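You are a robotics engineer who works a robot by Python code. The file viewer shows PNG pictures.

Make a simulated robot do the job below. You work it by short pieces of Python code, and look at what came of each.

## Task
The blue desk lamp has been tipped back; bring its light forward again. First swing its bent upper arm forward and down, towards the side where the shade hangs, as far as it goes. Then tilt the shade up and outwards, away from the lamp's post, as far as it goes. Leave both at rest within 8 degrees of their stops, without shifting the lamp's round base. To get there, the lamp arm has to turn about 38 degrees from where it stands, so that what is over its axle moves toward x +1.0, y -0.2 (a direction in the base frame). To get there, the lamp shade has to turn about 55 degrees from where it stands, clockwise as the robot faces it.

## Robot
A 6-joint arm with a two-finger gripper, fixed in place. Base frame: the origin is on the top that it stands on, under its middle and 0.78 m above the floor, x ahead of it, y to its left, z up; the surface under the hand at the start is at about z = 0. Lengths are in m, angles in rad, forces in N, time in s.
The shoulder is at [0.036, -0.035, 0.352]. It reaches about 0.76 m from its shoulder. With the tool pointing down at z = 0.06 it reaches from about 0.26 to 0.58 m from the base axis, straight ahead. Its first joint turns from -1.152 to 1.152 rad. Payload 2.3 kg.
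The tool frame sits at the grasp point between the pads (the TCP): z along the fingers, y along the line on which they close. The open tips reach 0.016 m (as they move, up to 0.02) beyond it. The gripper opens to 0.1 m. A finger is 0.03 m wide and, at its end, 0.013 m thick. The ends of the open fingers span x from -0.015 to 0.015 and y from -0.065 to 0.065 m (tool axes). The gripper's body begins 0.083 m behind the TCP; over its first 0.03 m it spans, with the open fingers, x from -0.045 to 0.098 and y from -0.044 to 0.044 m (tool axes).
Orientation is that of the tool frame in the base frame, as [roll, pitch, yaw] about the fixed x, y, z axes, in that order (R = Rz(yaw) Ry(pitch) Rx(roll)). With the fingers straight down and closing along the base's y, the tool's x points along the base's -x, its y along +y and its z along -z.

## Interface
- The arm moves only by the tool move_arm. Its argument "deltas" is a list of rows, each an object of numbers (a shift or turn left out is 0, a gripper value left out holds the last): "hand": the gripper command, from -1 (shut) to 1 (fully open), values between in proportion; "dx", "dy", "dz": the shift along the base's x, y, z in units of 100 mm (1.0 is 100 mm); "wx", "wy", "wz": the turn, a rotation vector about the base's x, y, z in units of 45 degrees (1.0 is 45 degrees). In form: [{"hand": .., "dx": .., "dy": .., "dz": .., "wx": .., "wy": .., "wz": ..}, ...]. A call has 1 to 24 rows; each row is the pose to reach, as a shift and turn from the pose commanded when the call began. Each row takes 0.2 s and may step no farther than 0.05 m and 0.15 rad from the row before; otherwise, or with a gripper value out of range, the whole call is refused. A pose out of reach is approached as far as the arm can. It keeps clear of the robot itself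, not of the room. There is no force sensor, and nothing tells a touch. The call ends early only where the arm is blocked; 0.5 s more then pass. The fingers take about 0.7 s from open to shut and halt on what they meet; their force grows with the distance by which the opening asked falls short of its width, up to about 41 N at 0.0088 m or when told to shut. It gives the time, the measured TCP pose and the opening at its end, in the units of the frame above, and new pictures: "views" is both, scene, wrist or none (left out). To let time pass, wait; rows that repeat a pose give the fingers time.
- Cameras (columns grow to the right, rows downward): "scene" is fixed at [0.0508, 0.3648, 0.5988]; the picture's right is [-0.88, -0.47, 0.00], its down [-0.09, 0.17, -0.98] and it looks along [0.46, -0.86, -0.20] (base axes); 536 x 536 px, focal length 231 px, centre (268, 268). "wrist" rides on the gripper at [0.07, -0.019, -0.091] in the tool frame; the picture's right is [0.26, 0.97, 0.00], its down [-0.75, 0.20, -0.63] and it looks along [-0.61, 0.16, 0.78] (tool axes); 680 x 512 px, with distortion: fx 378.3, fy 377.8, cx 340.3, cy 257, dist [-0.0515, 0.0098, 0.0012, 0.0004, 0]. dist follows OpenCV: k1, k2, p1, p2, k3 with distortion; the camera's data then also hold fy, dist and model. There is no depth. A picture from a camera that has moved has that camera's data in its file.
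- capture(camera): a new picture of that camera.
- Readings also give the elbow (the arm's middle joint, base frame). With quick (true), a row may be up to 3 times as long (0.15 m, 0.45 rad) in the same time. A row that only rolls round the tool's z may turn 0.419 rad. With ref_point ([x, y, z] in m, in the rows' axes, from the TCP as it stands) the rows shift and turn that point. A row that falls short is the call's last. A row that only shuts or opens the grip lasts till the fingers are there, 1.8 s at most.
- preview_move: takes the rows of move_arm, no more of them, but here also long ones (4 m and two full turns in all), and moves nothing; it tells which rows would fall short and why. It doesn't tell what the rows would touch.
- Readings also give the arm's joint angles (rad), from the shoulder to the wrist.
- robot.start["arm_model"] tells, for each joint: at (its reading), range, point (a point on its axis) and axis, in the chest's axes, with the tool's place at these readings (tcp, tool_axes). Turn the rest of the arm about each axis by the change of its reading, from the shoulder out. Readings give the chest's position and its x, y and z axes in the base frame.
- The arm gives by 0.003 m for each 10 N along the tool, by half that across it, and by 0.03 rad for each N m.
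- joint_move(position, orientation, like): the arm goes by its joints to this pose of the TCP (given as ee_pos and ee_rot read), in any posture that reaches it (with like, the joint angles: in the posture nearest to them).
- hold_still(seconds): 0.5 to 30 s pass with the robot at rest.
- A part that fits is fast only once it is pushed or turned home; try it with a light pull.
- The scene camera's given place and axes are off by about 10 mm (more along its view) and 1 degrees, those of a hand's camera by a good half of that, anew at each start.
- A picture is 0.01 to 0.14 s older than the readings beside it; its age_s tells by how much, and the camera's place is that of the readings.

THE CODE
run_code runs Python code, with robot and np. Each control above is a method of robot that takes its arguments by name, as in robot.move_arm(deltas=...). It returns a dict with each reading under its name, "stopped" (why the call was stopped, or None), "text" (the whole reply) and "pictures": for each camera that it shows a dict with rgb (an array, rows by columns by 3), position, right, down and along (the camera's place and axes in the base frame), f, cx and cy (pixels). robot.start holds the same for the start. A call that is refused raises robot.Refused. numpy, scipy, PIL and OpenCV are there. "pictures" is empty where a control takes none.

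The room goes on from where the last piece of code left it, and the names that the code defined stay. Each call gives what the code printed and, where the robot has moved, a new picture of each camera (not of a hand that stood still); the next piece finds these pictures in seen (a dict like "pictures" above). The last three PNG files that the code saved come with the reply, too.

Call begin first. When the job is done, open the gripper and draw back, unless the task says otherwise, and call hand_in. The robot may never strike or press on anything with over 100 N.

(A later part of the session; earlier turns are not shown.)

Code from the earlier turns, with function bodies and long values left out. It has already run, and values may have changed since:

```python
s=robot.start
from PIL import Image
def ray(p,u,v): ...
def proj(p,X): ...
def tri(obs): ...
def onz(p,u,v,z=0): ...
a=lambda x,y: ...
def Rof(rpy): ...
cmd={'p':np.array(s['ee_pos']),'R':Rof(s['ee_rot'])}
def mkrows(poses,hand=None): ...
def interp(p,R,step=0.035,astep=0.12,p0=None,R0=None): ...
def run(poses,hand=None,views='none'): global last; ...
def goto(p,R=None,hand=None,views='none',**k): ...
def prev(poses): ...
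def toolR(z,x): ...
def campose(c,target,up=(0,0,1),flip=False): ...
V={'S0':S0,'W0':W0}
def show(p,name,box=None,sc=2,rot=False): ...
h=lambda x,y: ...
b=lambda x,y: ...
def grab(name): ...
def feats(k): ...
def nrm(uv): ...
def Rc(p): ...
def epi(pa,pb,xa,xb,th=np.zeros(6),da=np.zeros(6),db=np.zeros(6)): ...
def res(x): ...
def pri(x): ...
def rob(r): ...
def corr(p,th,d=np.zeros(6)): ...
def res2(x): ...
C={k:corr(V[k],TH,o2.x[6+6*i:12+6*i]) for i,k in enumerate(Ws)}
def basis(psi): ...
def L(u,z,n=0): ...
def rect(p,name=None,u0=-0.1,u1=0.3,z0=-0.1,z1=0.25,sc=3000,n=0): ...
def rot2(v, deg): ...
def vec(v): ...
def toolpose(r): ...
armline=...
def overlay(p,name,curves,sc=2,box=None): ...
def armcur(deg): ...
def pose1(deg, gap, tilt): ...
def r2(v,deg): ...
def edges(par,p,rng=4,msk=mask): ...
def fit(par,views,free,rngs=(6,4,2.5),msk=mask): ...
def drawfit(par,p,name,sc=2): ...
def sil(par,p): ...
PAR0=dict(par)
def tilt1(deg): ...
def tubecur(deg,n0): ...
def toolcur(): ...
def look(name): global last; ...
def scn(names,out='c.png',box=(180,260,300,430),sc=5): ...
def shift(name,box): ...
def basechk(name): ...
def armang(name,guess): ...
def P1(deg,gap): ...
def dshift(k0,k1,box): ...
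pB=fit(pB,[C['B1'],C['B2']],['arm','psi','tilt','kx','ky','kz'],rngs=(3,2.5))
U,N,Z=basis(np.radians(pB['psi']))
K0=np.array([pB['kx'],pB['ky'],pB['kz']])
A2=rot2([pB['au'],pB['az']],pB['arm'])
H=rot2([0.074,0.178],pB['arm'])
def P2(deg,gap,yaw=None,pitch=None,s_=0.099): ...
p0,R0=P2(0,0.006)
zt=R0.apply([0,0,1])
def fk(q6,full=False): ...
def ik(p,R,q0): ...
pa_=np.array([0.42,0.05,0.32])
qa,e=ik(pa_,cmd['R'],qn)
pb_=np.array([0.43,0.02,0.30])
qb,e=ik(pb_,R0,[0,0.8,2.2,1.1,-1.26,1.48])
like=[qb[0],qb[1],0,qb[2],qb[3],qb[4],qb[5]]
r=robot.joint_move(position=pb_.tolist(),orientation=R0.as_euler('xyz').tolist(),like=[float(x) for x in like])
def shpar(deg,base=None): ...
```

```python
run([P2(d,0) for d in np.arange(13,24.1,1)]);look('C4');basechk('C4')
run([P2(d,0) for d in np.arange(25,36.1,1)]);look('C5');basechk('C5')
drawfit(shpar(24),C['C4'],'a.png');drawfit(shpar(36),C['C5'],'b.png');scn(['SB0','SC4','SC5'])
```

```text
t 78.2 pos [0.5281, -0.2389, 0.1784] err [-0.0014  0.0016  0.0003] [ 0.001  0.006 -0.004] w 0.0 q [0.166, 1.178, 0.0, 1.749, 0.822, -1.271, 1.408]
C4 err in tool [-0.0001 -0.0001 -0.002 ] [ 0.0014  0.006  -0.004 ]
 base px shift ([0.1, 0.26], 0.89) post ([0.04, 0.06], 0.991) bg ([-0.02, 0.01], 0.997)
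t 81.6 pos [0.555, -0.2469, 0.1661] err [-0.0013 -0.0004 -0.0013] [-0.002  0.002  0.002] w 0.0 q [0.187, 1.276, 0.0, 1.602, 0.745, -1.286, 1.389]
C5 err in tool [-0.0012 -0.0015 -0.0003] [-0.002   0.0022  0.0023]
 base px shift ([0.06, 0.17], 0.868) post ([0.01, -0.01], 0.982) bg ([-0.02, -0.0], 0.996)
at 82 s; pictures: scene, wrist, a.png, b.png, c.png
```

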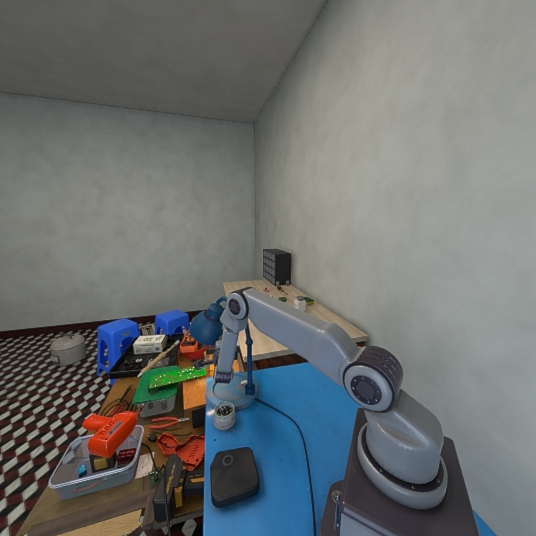

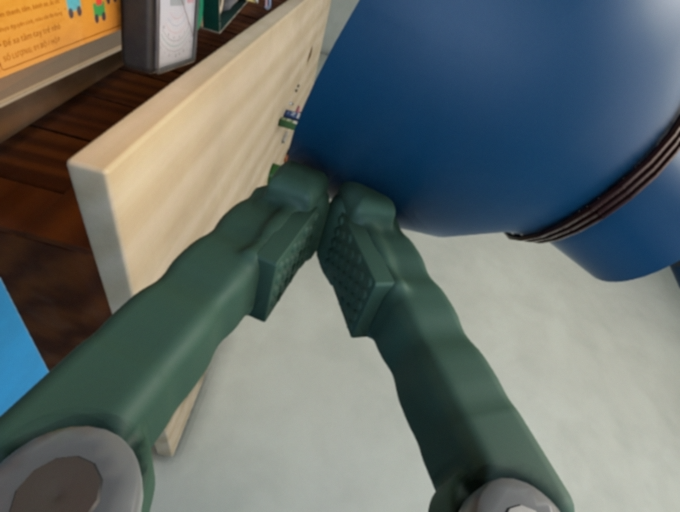

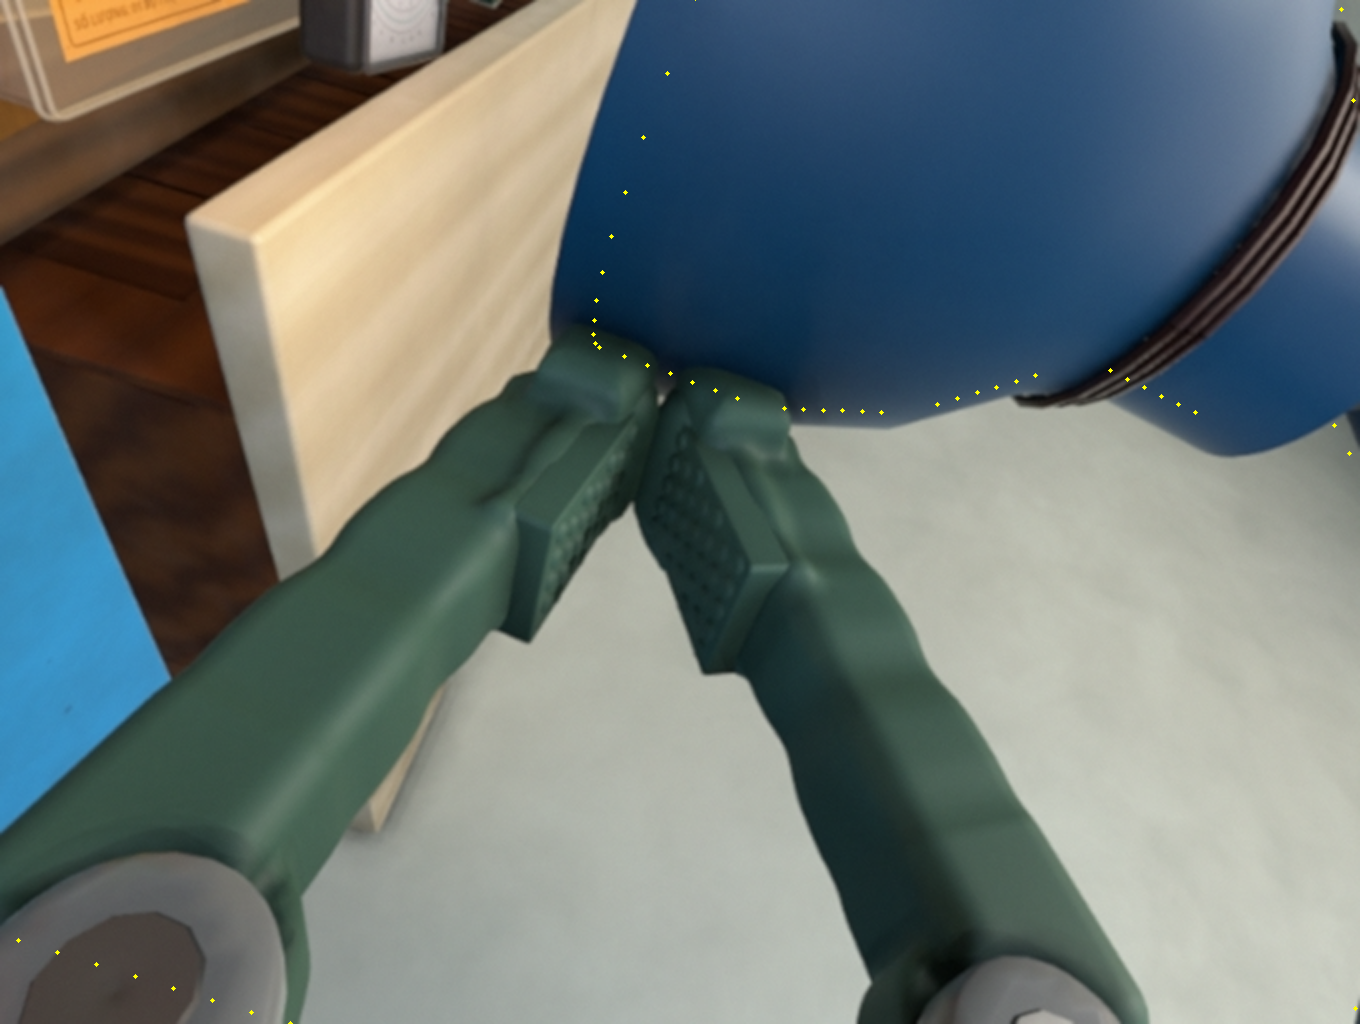

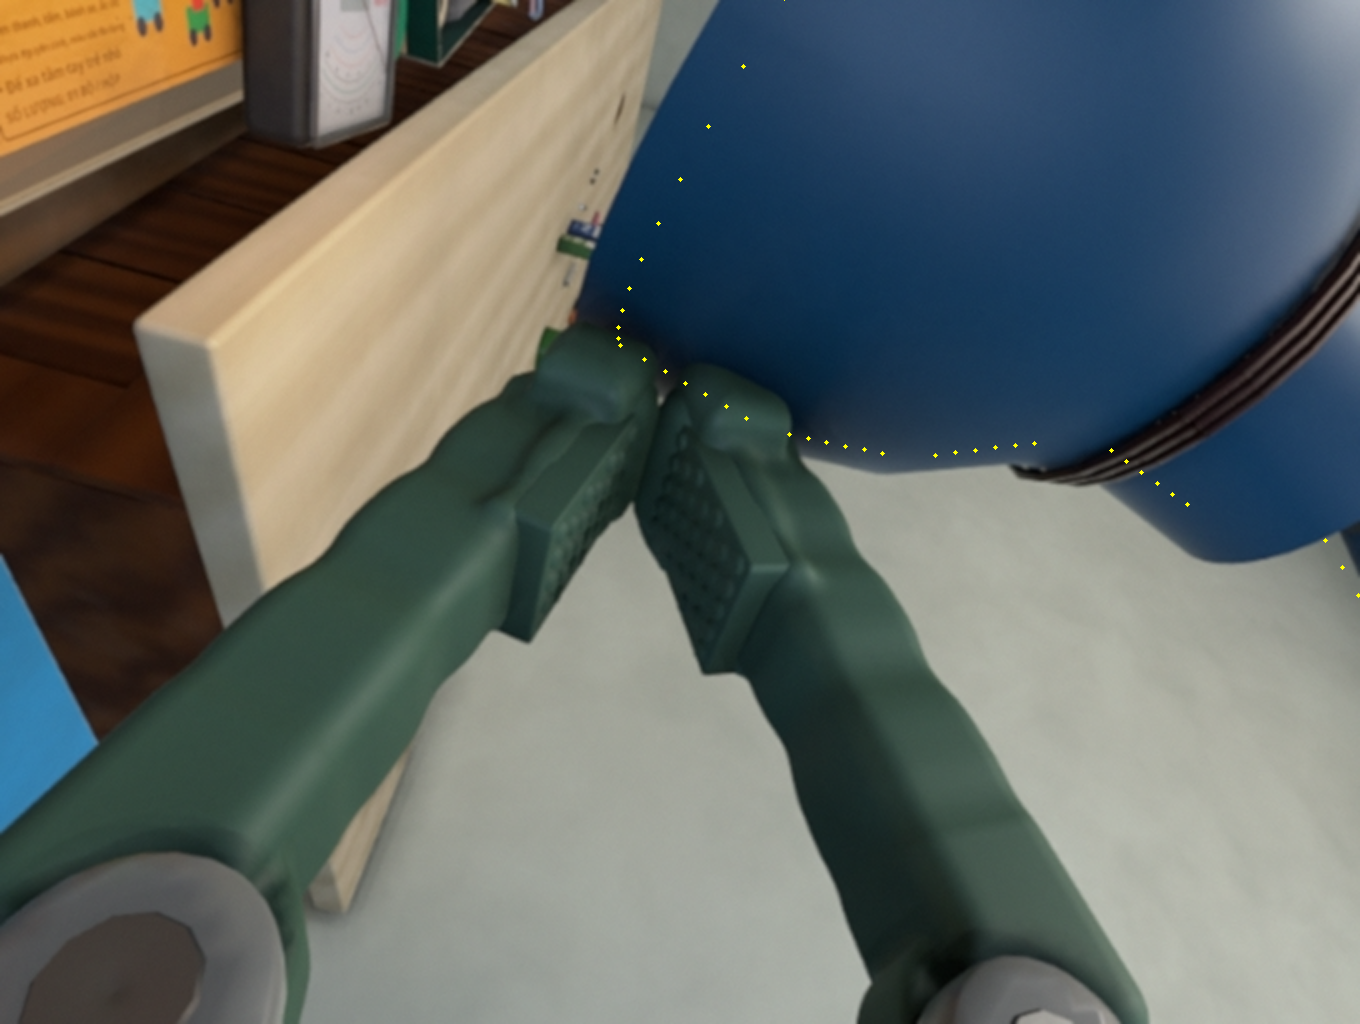

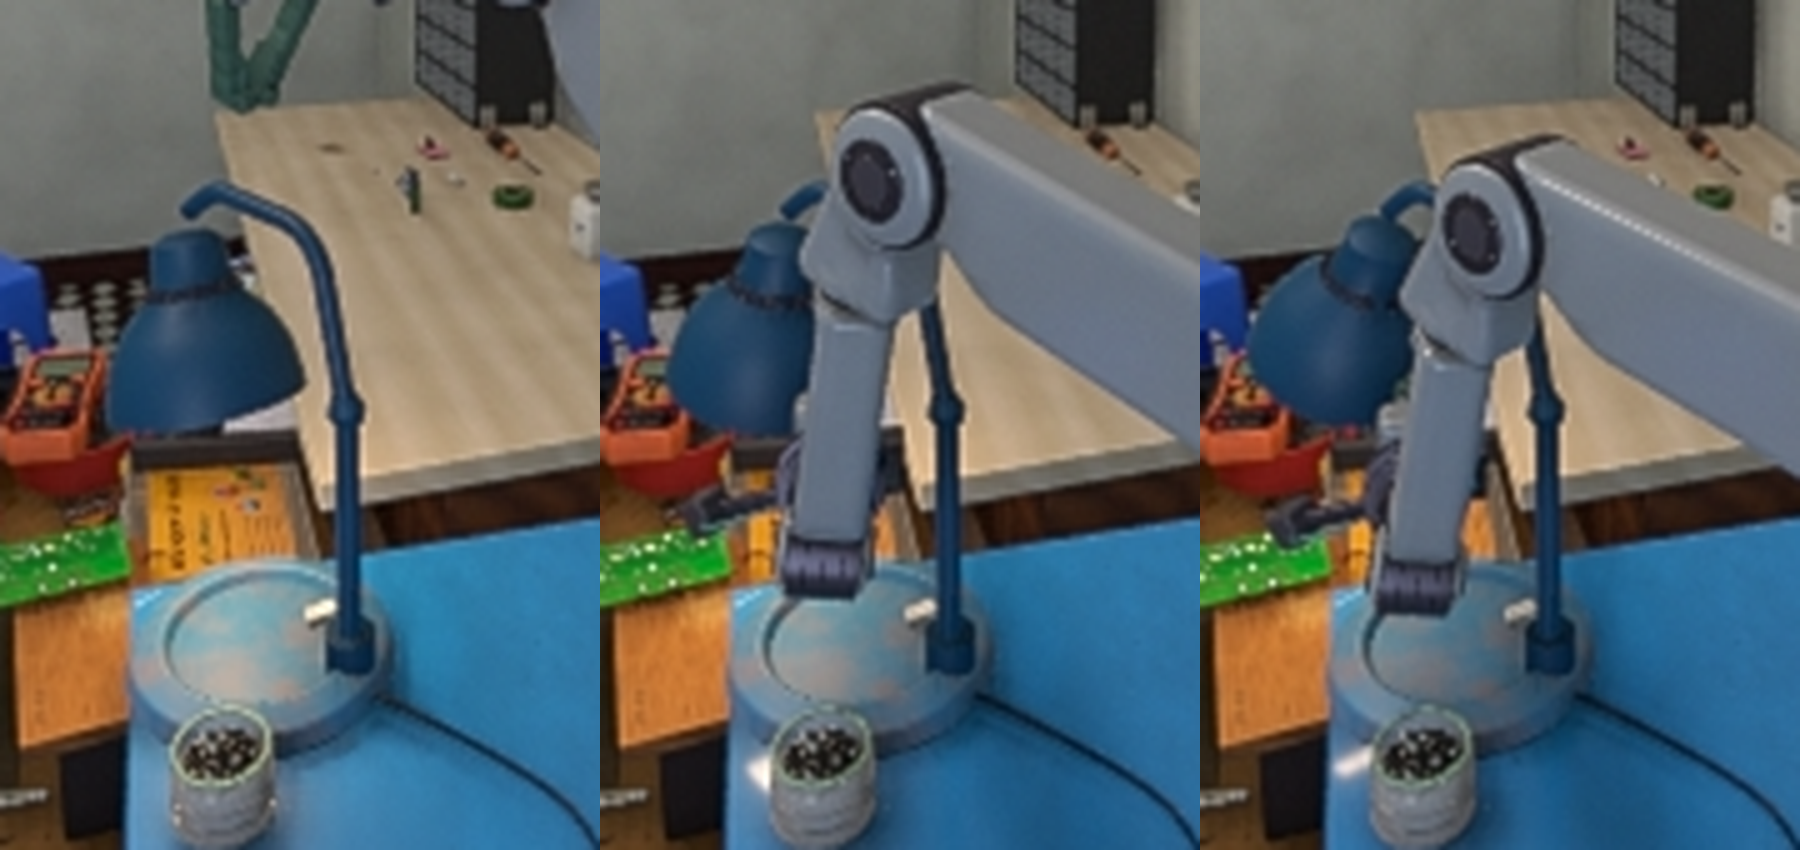

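```python
def chk(k,pk):
    print('  tip vs B0',dshift('SB0','S'+k,(215,294,227,302)),'post',dshift('SB0','S'+k,(245,360,256,395)),'shade step',dshift('S'+pk,'S'+k,(186,312,204,332)))
chk('C5','C4')
run([P2(d,0) for d in np.arange(37,48.1,1)]);look('C6');chk('C6','C5')
pk='C6';d0=48
for d in(50,52):
    run([P2(x,0) for x in np.linspace(d0,d,4)[1:]]);k='C%g'%d;look(k);chk(k,pk);pk=k;d0=d
drawfit(shpar(52),C[k],'b.png');scn(['SB0','SC6','S'+k])
```

```text
tip vs B0 [-0.05, -0.01] post [-0.11, 0.07] shade step [-0.58, -0.51]
t 84.7 pos [0.5829, -0.2524, 0.1645] err [-0.0014  0.0008 -0.0011] [ 0.003  0.003 -0.002] w 0.0 q [0.204, 1.353, 0.0, 1.44, 0.695, -1.258, 1.351]
C6 err in tool [-0.0005 -0.0012 -0.0014] [ 0.0042  0.001  -0.0044]
  tip vs B0 [-0.08, -0.05] post [-0.09, 0.11] shade step None
t 86.0 pos [0.5883, -0.2547, 0.1639] err [-0.0007 -0.0004 -0.002 ] [ 0.006  0.005 -0.002] w 0.0 q [0.208, 1.36, 0.0, 1.417, 0.684, -1.251, 1.342]
C50 err in tool [-0.0007 -0.002   0.    ] [ 0.0056  0.0049 -0.002 ]
  tip vs B0 [-0.07, -0.05] post [-0.05, 0.11] shade step [-0.27, -0.09]
t 87.4 pos [0.5908, -0.2551, 0.1646] err [-0.0028  0.0003 -0.0018] [ 0.004  0.005 -0.001] w 0.0 q [0.211, 1.374, 0.0, 1.393, 0.668, -1.25, 1.339]
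C52 err in tool [-0.0019 -0.0018 -0.0021] [ 0.0016  0.0041 -0.0026]
  tip vs B0 [-0.43, -0.37] post [-0.59, -0.11] shade step [-0.35, -0.19]
at 88 s; pictures: scene, wrist, b.png, c.png
```

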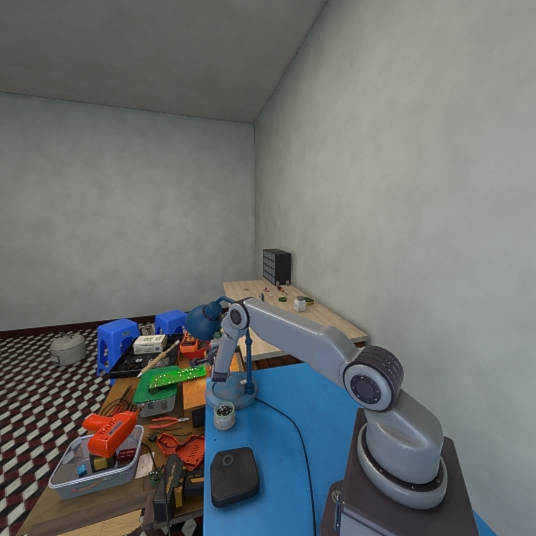

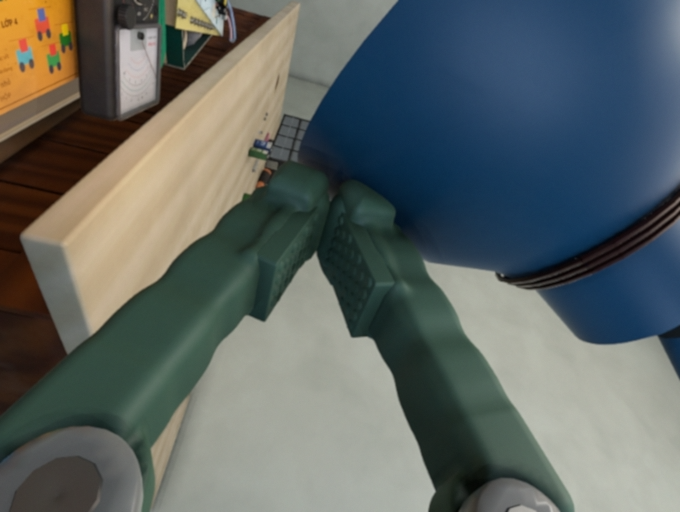

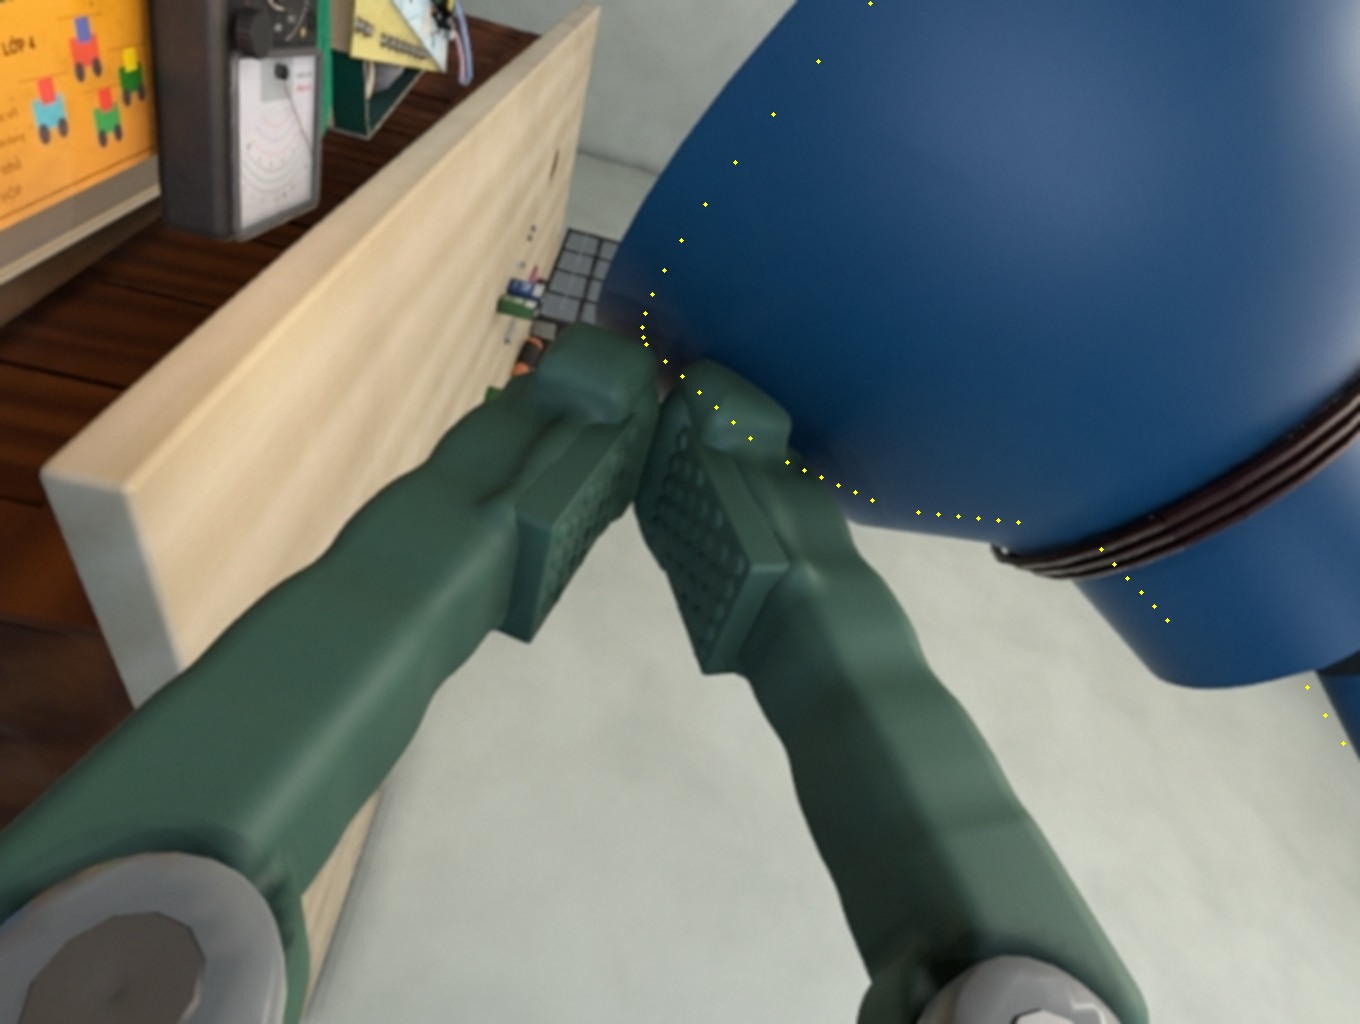

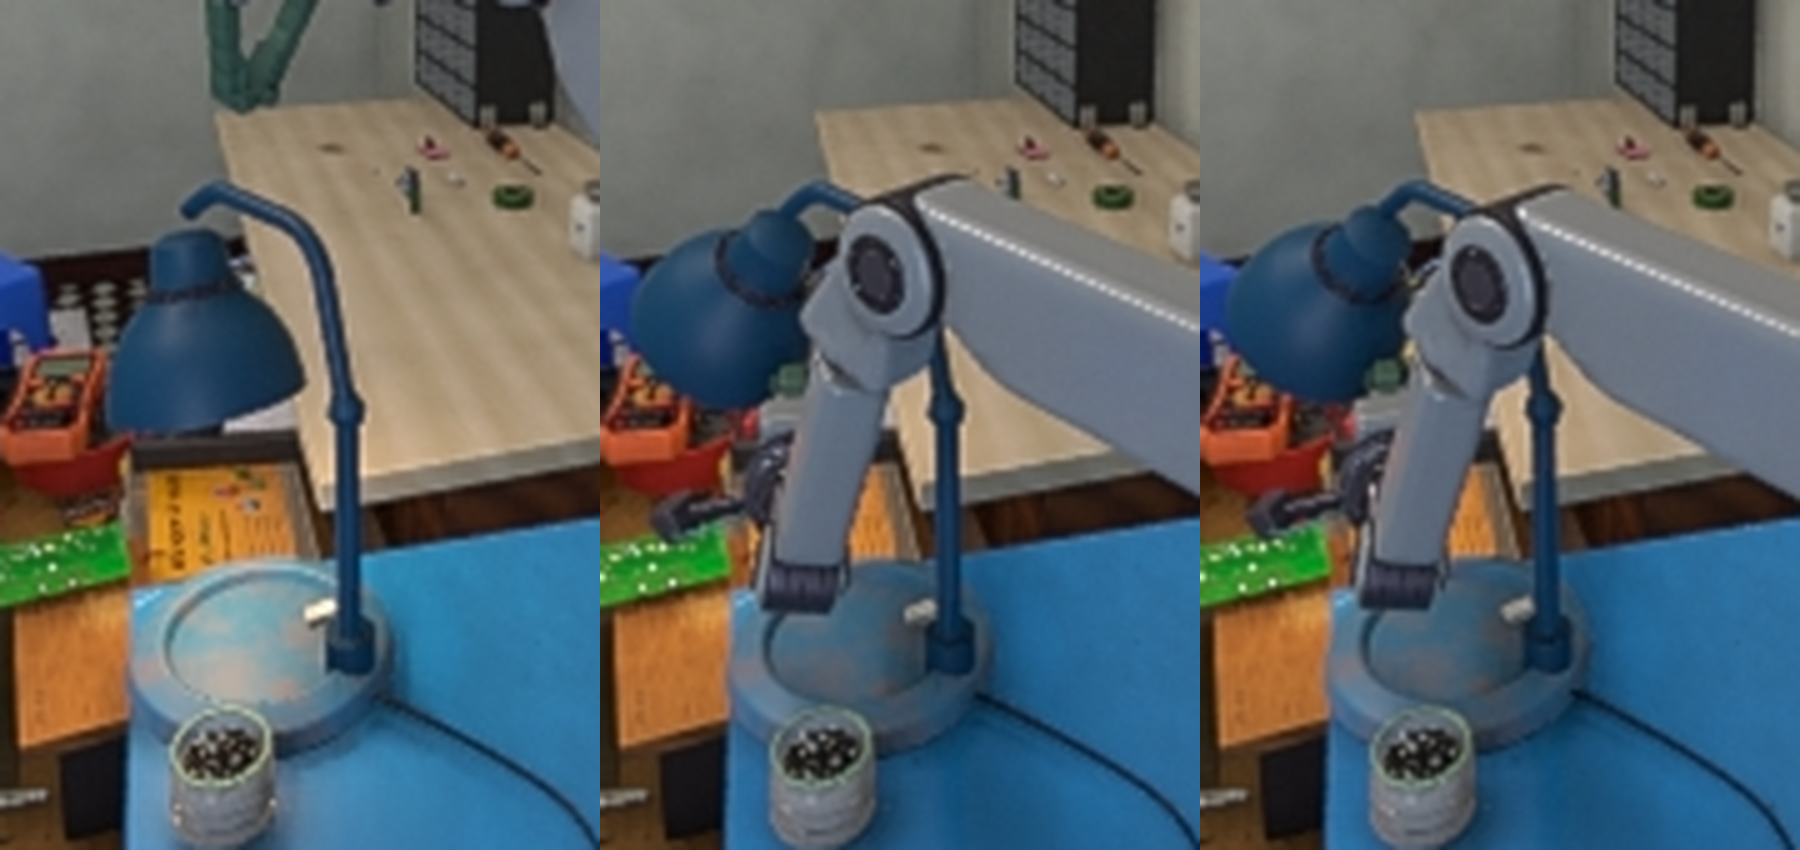

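```python
run([P2(51,0.001),P2(50,0.004),P2(49,0.01),P2(48,0.018)]);look('D0');chk('D0','C52')
zt=cmd['R'].apply([0,0,1])
pr_=cmd['p']+N*0.06-U*0.02
goto(pr_,step=0.015)
pr2=cmd['p']+N*0.12+Z*0.08-U*0.03
prev([(pr2,cmd['R'])])
goto(pr2,step=0.025);look('D1');chk('D1','D0');basechk('D1')
drawfit(shpar(54),C['D1'],'a.png')
```

```text
t 89.1 pos [0.5692, -0.2478, 0.1574] err [ 0.0007  0.0021 -0.0003] [ 0.003 -0.002  0.003] w 0.0 q [0.202, 1.353, 0.0, 1.506, 0.674, -1.312, 1.4]
D0 err in tool [ 0.002  -0.0003 -0.0008] [ 0.0033 -0.0024  0.0026]
  tip vs B0 [-0.41, -0.36] post [-0.62, -0.09] shade step [0.08, -0.03]
t 91.1 pos [0.5603, -0.1872, 0.1589] err [-0.0005 -0.      0.0012] [ 0.003 -0.002  0.001] w 0.0 q [0.065, 1.33, 0.0, 1.6, 0.805, -1.388, 1.422]
every row is in reach
t 92.6 pos [0.5541, -0.0639, 0.2385] err [-0.0012 -0.0003  0.0008] [ 0.003 -0.002  0.001] w 0.0 q [-0.232, 1.082, 0.0, 1.74, 1.117, -1.389, 1.286]
D1 err in tool [ 0.0001 -0.001  -0.0007] [ 0.0033 -0.0024  0.0006]
  tip vs B0 None post [-0.5, -0.26] shade step None
 base px shift ([-0.5, -0.43], 0.968) post ([-0.58, -0.01], 0.958) bg ([-0.01, -0.03], 0.995)
at 93 s; pictures: scene, wrist, a.png
```

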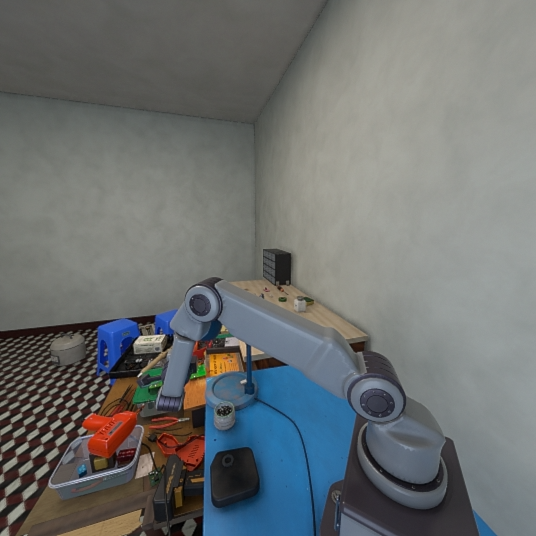

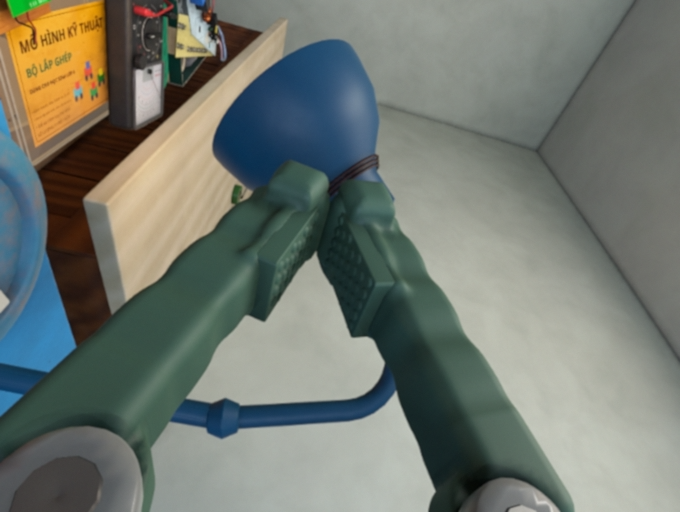

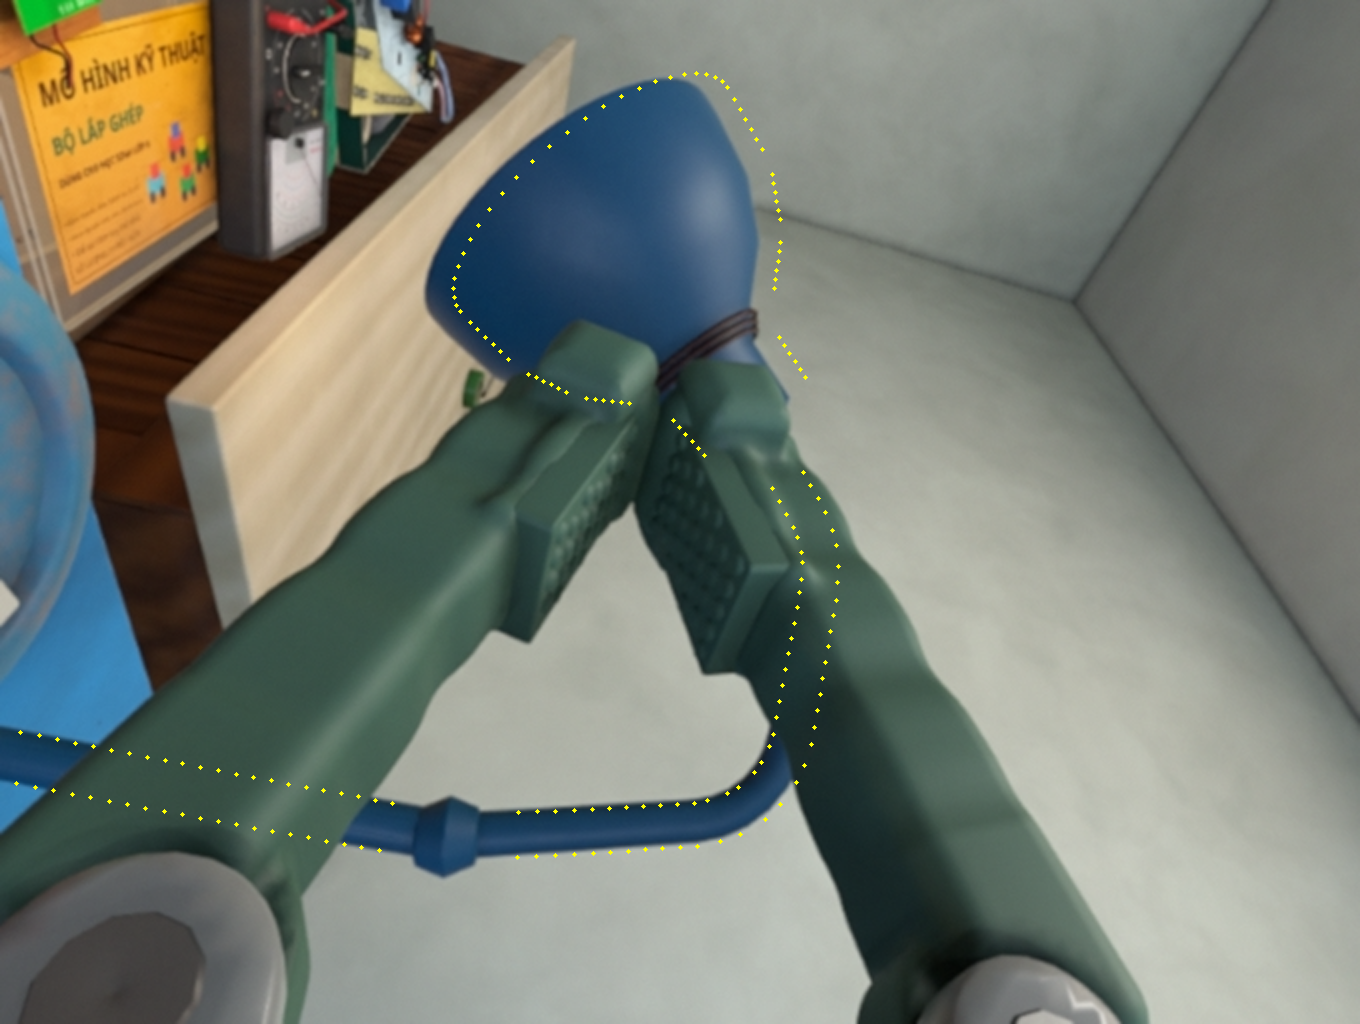

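```python
goto([0.50,0.0,0.28],step=0.03,hand=1);goto(pb_,R0,step=0.03)
pa2,Ra=fk(qa)
r=robot.joint_move(position=pa_.tolist(),orientation=Ra.as_euler('xyz').tolist(),like=[float(x) for x in [qa[0],qa[1],0,qa[2],qa[3],qa[4],qa[5]]]);print(r['text'])
cmd['p']=pa_.copy();cmd['R']=Ra;last=r
if not r['stopped'] and np.linalg.norm(np.array(r['ee_pos'])-pa_)<0.01:
    p,R=campose(np.array([0.56,0.12,0.31]),[0.565,-0.25,0.21],flip=True);prev([(p,R)]);goto(p,R);look('E1')
    p,R=campose(np.array([0.33,-0.02,0.33]),[0.53,-0.25,0.19],flip=True);goto(p,R);look('E2')
    show(V['E1'],'a.png');rect(C['E1'],'b.png',u0=-0.04,u1=0.34,z0=-0.1,z1=0.16,sc=3200)
```

```text
t 94.4 pos [0.499, -0.0014, 0.2806] err [-0.001  -0.0014  0.0006] [ 0.004 -0.     0.001] w 0.0998 q [-0.415, 0.909, 0.0, 1.948, 1.29, -1.452, 1.299]
t 95.4 pos [0.4293, 0.0234, 0.298] err [-0.0007  0.0034 -0.002 ] [-0.001  0.003 -0.001] w 0.0998 q [-0.55, 0.688, 0.0, 2.033, 1.696, -1.34, 1.134]
t: 99.6
ee_pos: [0.4197, 0.0492, 0.3195]
ee_rot: [3.016, 0.44, 1.995]
gripper_width: 0.0998
joint angles: [-0.323, 0.304, 0.0, 1.871, -0.564, 0.867, 1.791]
elbow: [0.1552, 0.0533, 0.6271]
chest position: [0.0003, 0.0003, 0.3514]
chest axes: [[1.0, 0.0, 0.0], [0.0, 1.0, 0.0], [0.0, 0.0, 1.0]]
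every row is in reach
t 101.7 pos [0.5608, 0.0079, 0.276] err [-0.001  -0.     -0.0027] [-0.004  0.004 -0.003] w 0.0998 q [-0.234, 1.154, 0.0, 0.525, -0.611, 1.616, 2.073]
E1 err in tool [ 0.0014 -0.0011  0.0019] [-0.0025  0.003  -0.0006]
t 104.5 pos [0.399, -0.0999, 0.2779] err [-0.0003 -0.0006 -0.0027] [-0.002  0.     0.002] w 0.0998 q [0.084, 0.272, 0.0, 2.133, -0.7, 0.499, 1.611]
E2 err in tool [ 0.0008 -0.0008  0.0024] [-0.0009 -0.0013  0.0033]
at 105 s; pictures: scene, wrist, a.png, b.png
```

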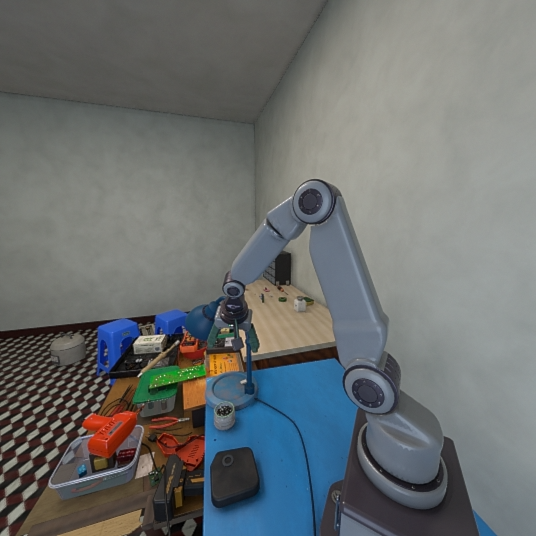

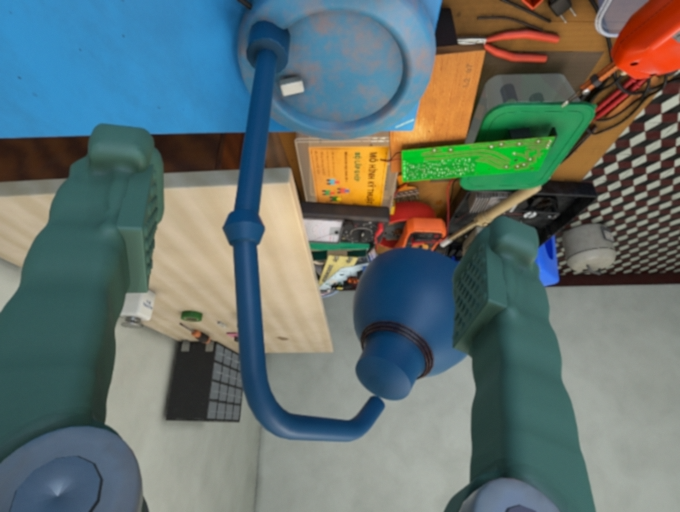

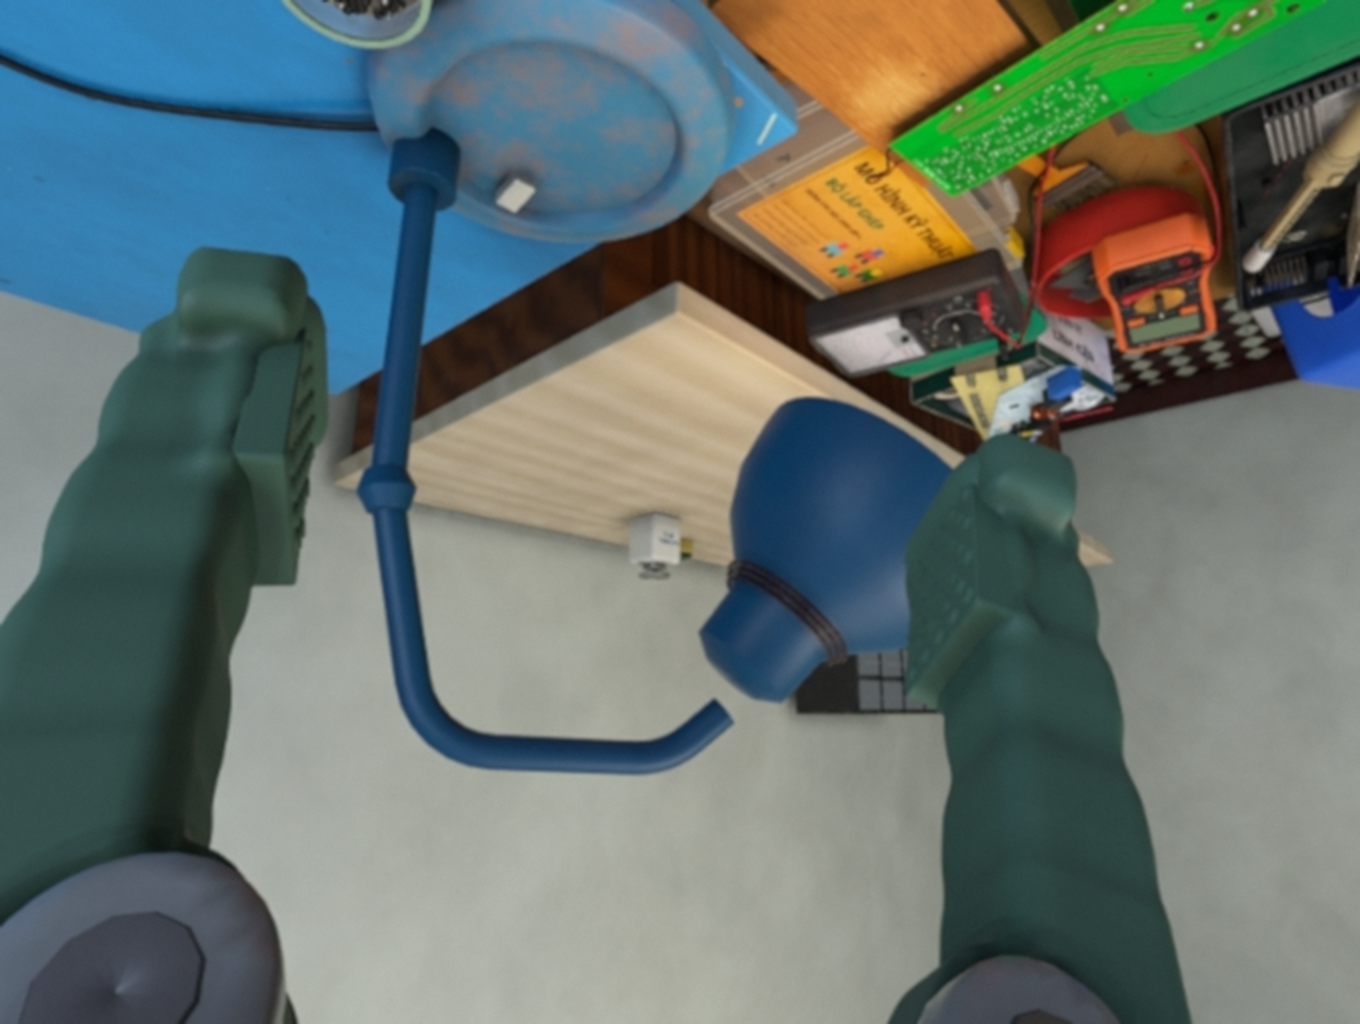

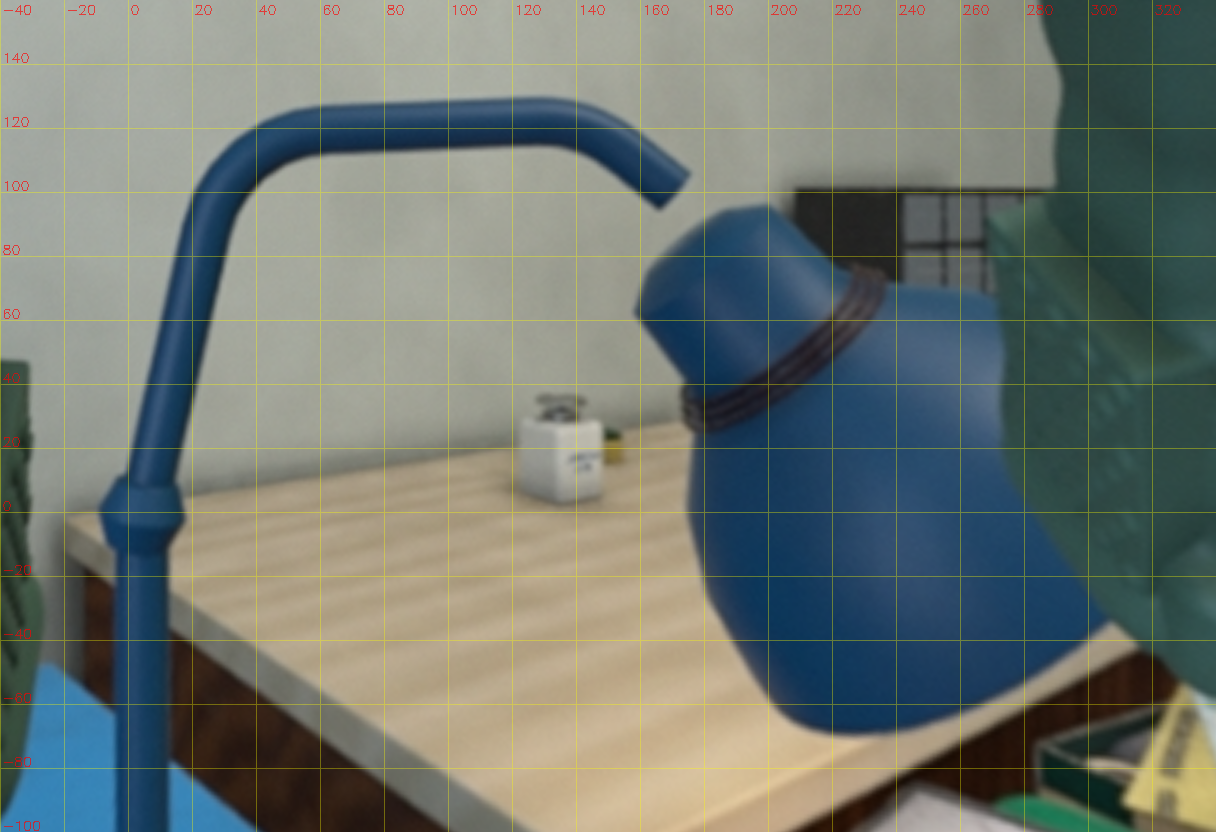

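```python
q=shpar(53);A=rot2([0.175,0.0785],-pB['arm']);q.update(au=A[0],az=A[1],kx=pB['kx']+0.004)
pE=fit(q,[C['E1'],C['E2']],['kx','ky','kz','psi','arm','tilt','au','az','an','side'],rngs=(8,6,4,2.5))
print('arm turn',pE['arm']-PAR0['arm'],'shade turn',pE['tilt']-PAR0['tilt'],'post shift',[round(pE[k]-pB[k],4) for k in('kx','ky','kz')],'yaw',pE['psi']-pB['psi'])
drawfit(pE,C['E1'],'a.png');drawfit(pE,C['E2'],'b.png');basechk('E2')
```

```text
n [140, 114] med 0.27 {'kx': 0.4302, 'ky': -0.2268, 'kz': 0.2117, 'psi': -10.8443, 'arm': 37.4595, 'tilt': 77.9605, 'au': 0.0941, 'az': 0.1687, 'an': -0.0049, 'side': 0.0455}
arm turn 37.719794499393686 shade turn 54.578371540462804 post shift [np.float64(0.0039), np.float64(-0.0023), np.float64(0.0002)] yaw 0.6382828598061092
 base px shift ([-0.47, -0.46], 0.969) post ([-0.5, 0.43], 0.854) bg ([-0.02, -0.03], 0.995)
at 105 s; pictures: a.png, b.png
```

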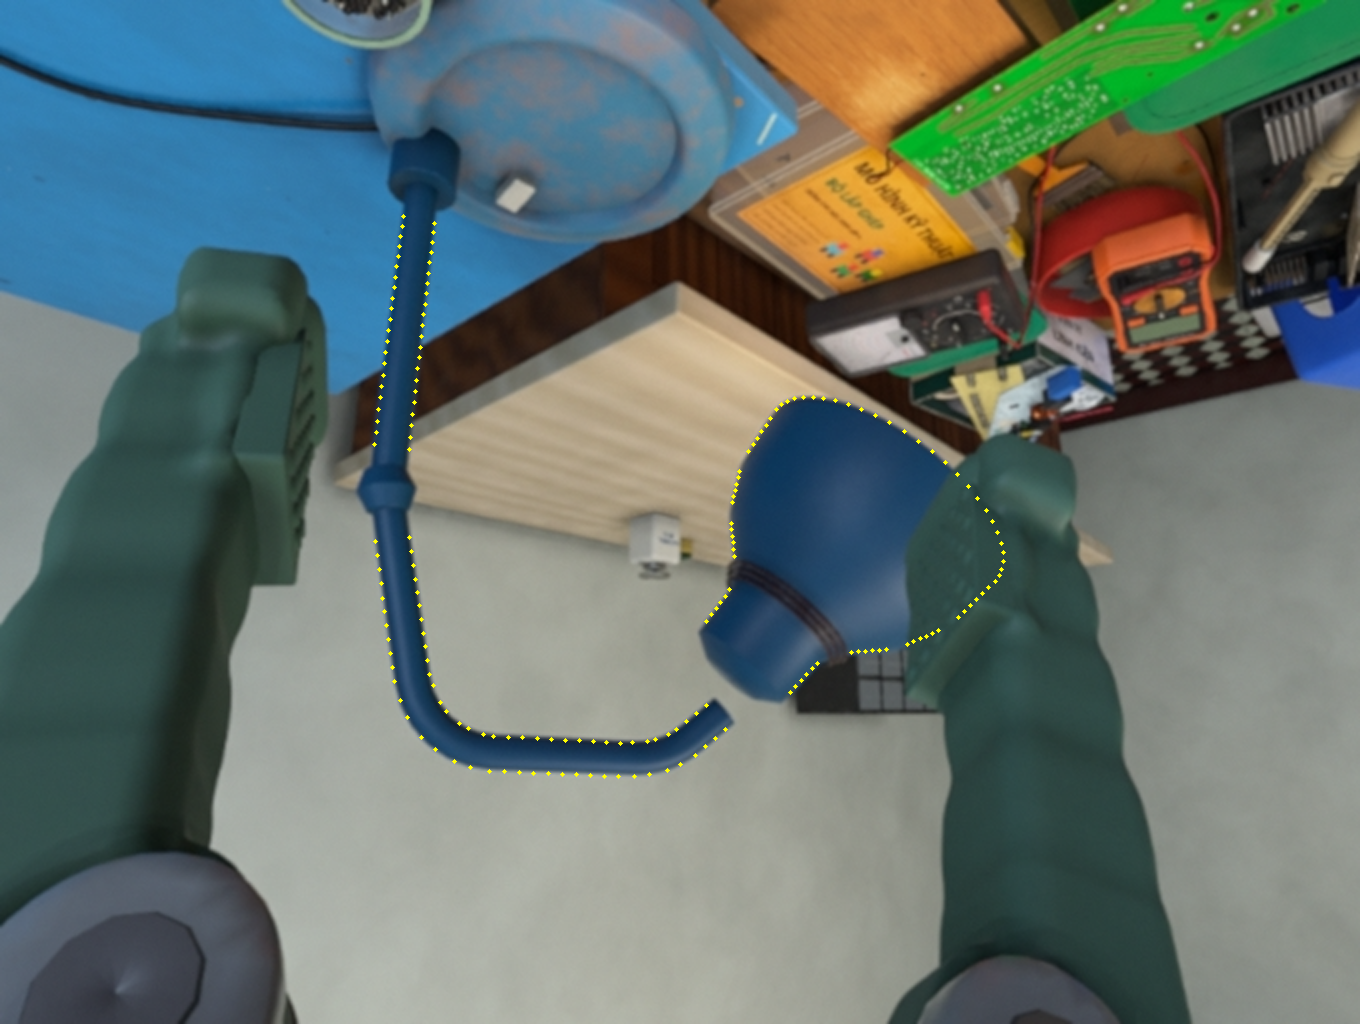

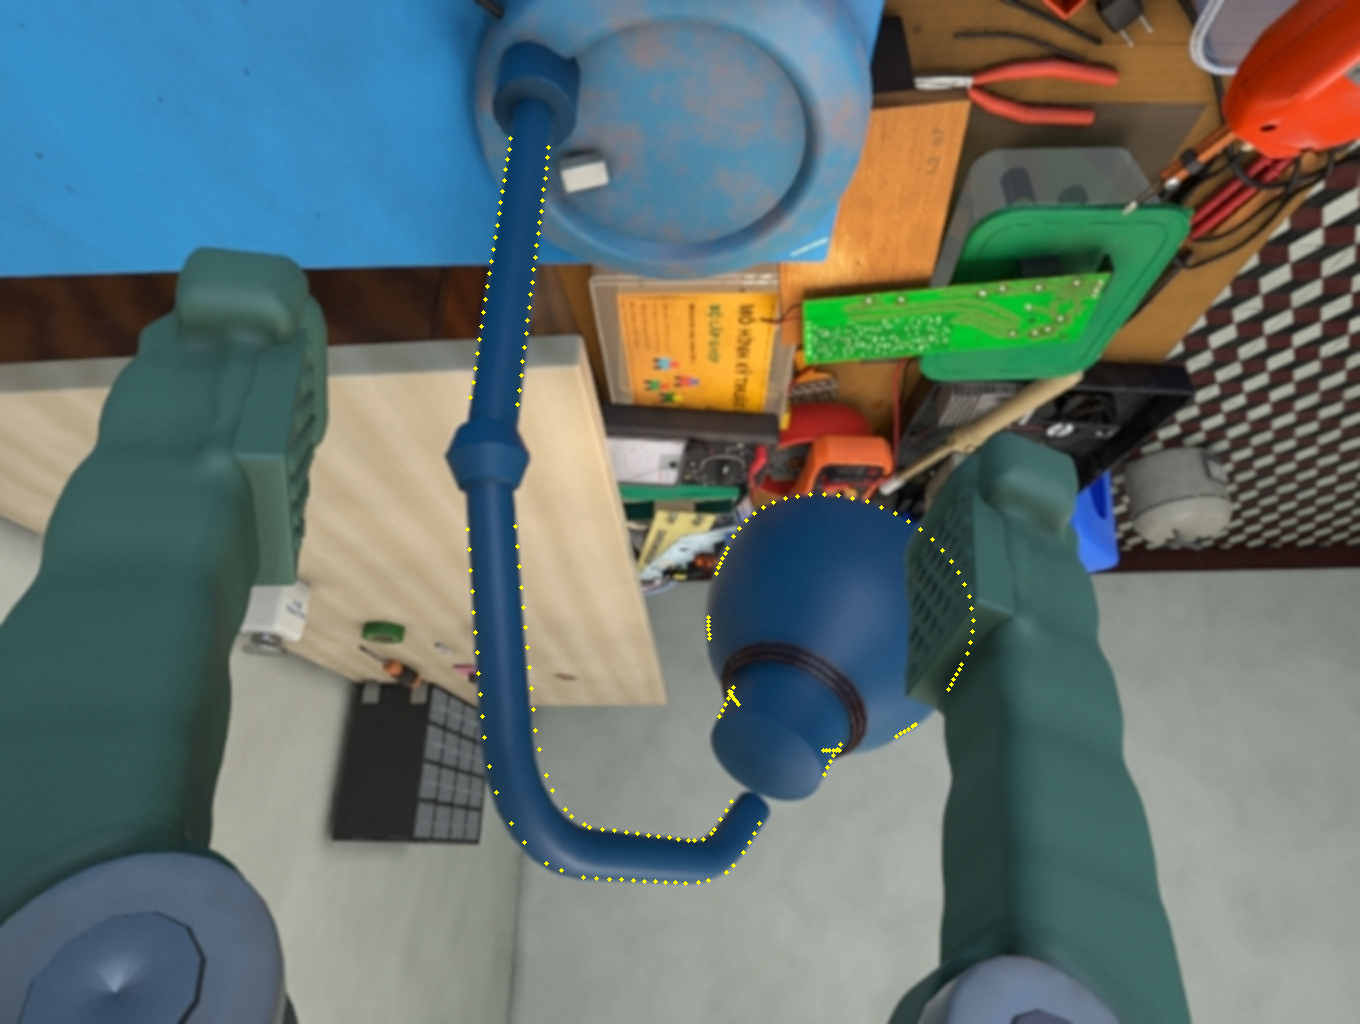

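```python
goto([0.33,-0.05,0.42],step=0.03)
goto(s['ee_pos'],Rof(s['ee_rot']),hand=1)
look('F0');robot.hold_still(seconds=4);look('F1');basechk('F1')
print('drift',dshift('SF0','SF1',(184,296,240,342)),'since release',dshift('SD0','SF1',(186,300,216,334)))
scn(['S0','SF1'])
Image.fromarray(np.hstack([V['W0']['rgb'],V['F1']['rgb']])).save('a.png')
```

```text
t 106.7 pos [0.3308, -0.0504, 0.4214] err [ 0.0008 -0.0004  0.0014] [-0.001 -0.001  0.003] w 0.0998 q [-0.077, -0.161, 0.0, 1.993, -0.419, 1.061, 1.351]
t 109.1 pos [0.1944, -0.19, 0.5376] err [-0.0001 -0.0006  0.0004] [ 0.006 -0.006 -0.002] w 0.0998 q [0.782, -0.087, 0.0, 1.34, 0.009, 1.887, -0.78]
F0 err in tool [-0.0003 -0.0003 -0.0001] [ 0.0032 -0.002  -0.0022]
F1 err in tool [-0.0003 -0.0003 -0.0001] [ 0.0032 -0.002  -0.0022]
 base px shift ([-0.49, -0.46], 0.968) post ([-0.59, -0.04], 0.959) bg ([-0.02, -0.02], 0.995)
drift [-0.01, 0.0] since release [-0.01, -0.02]
at 114 s; pictures: scene, wrist, c.png, a.png
```

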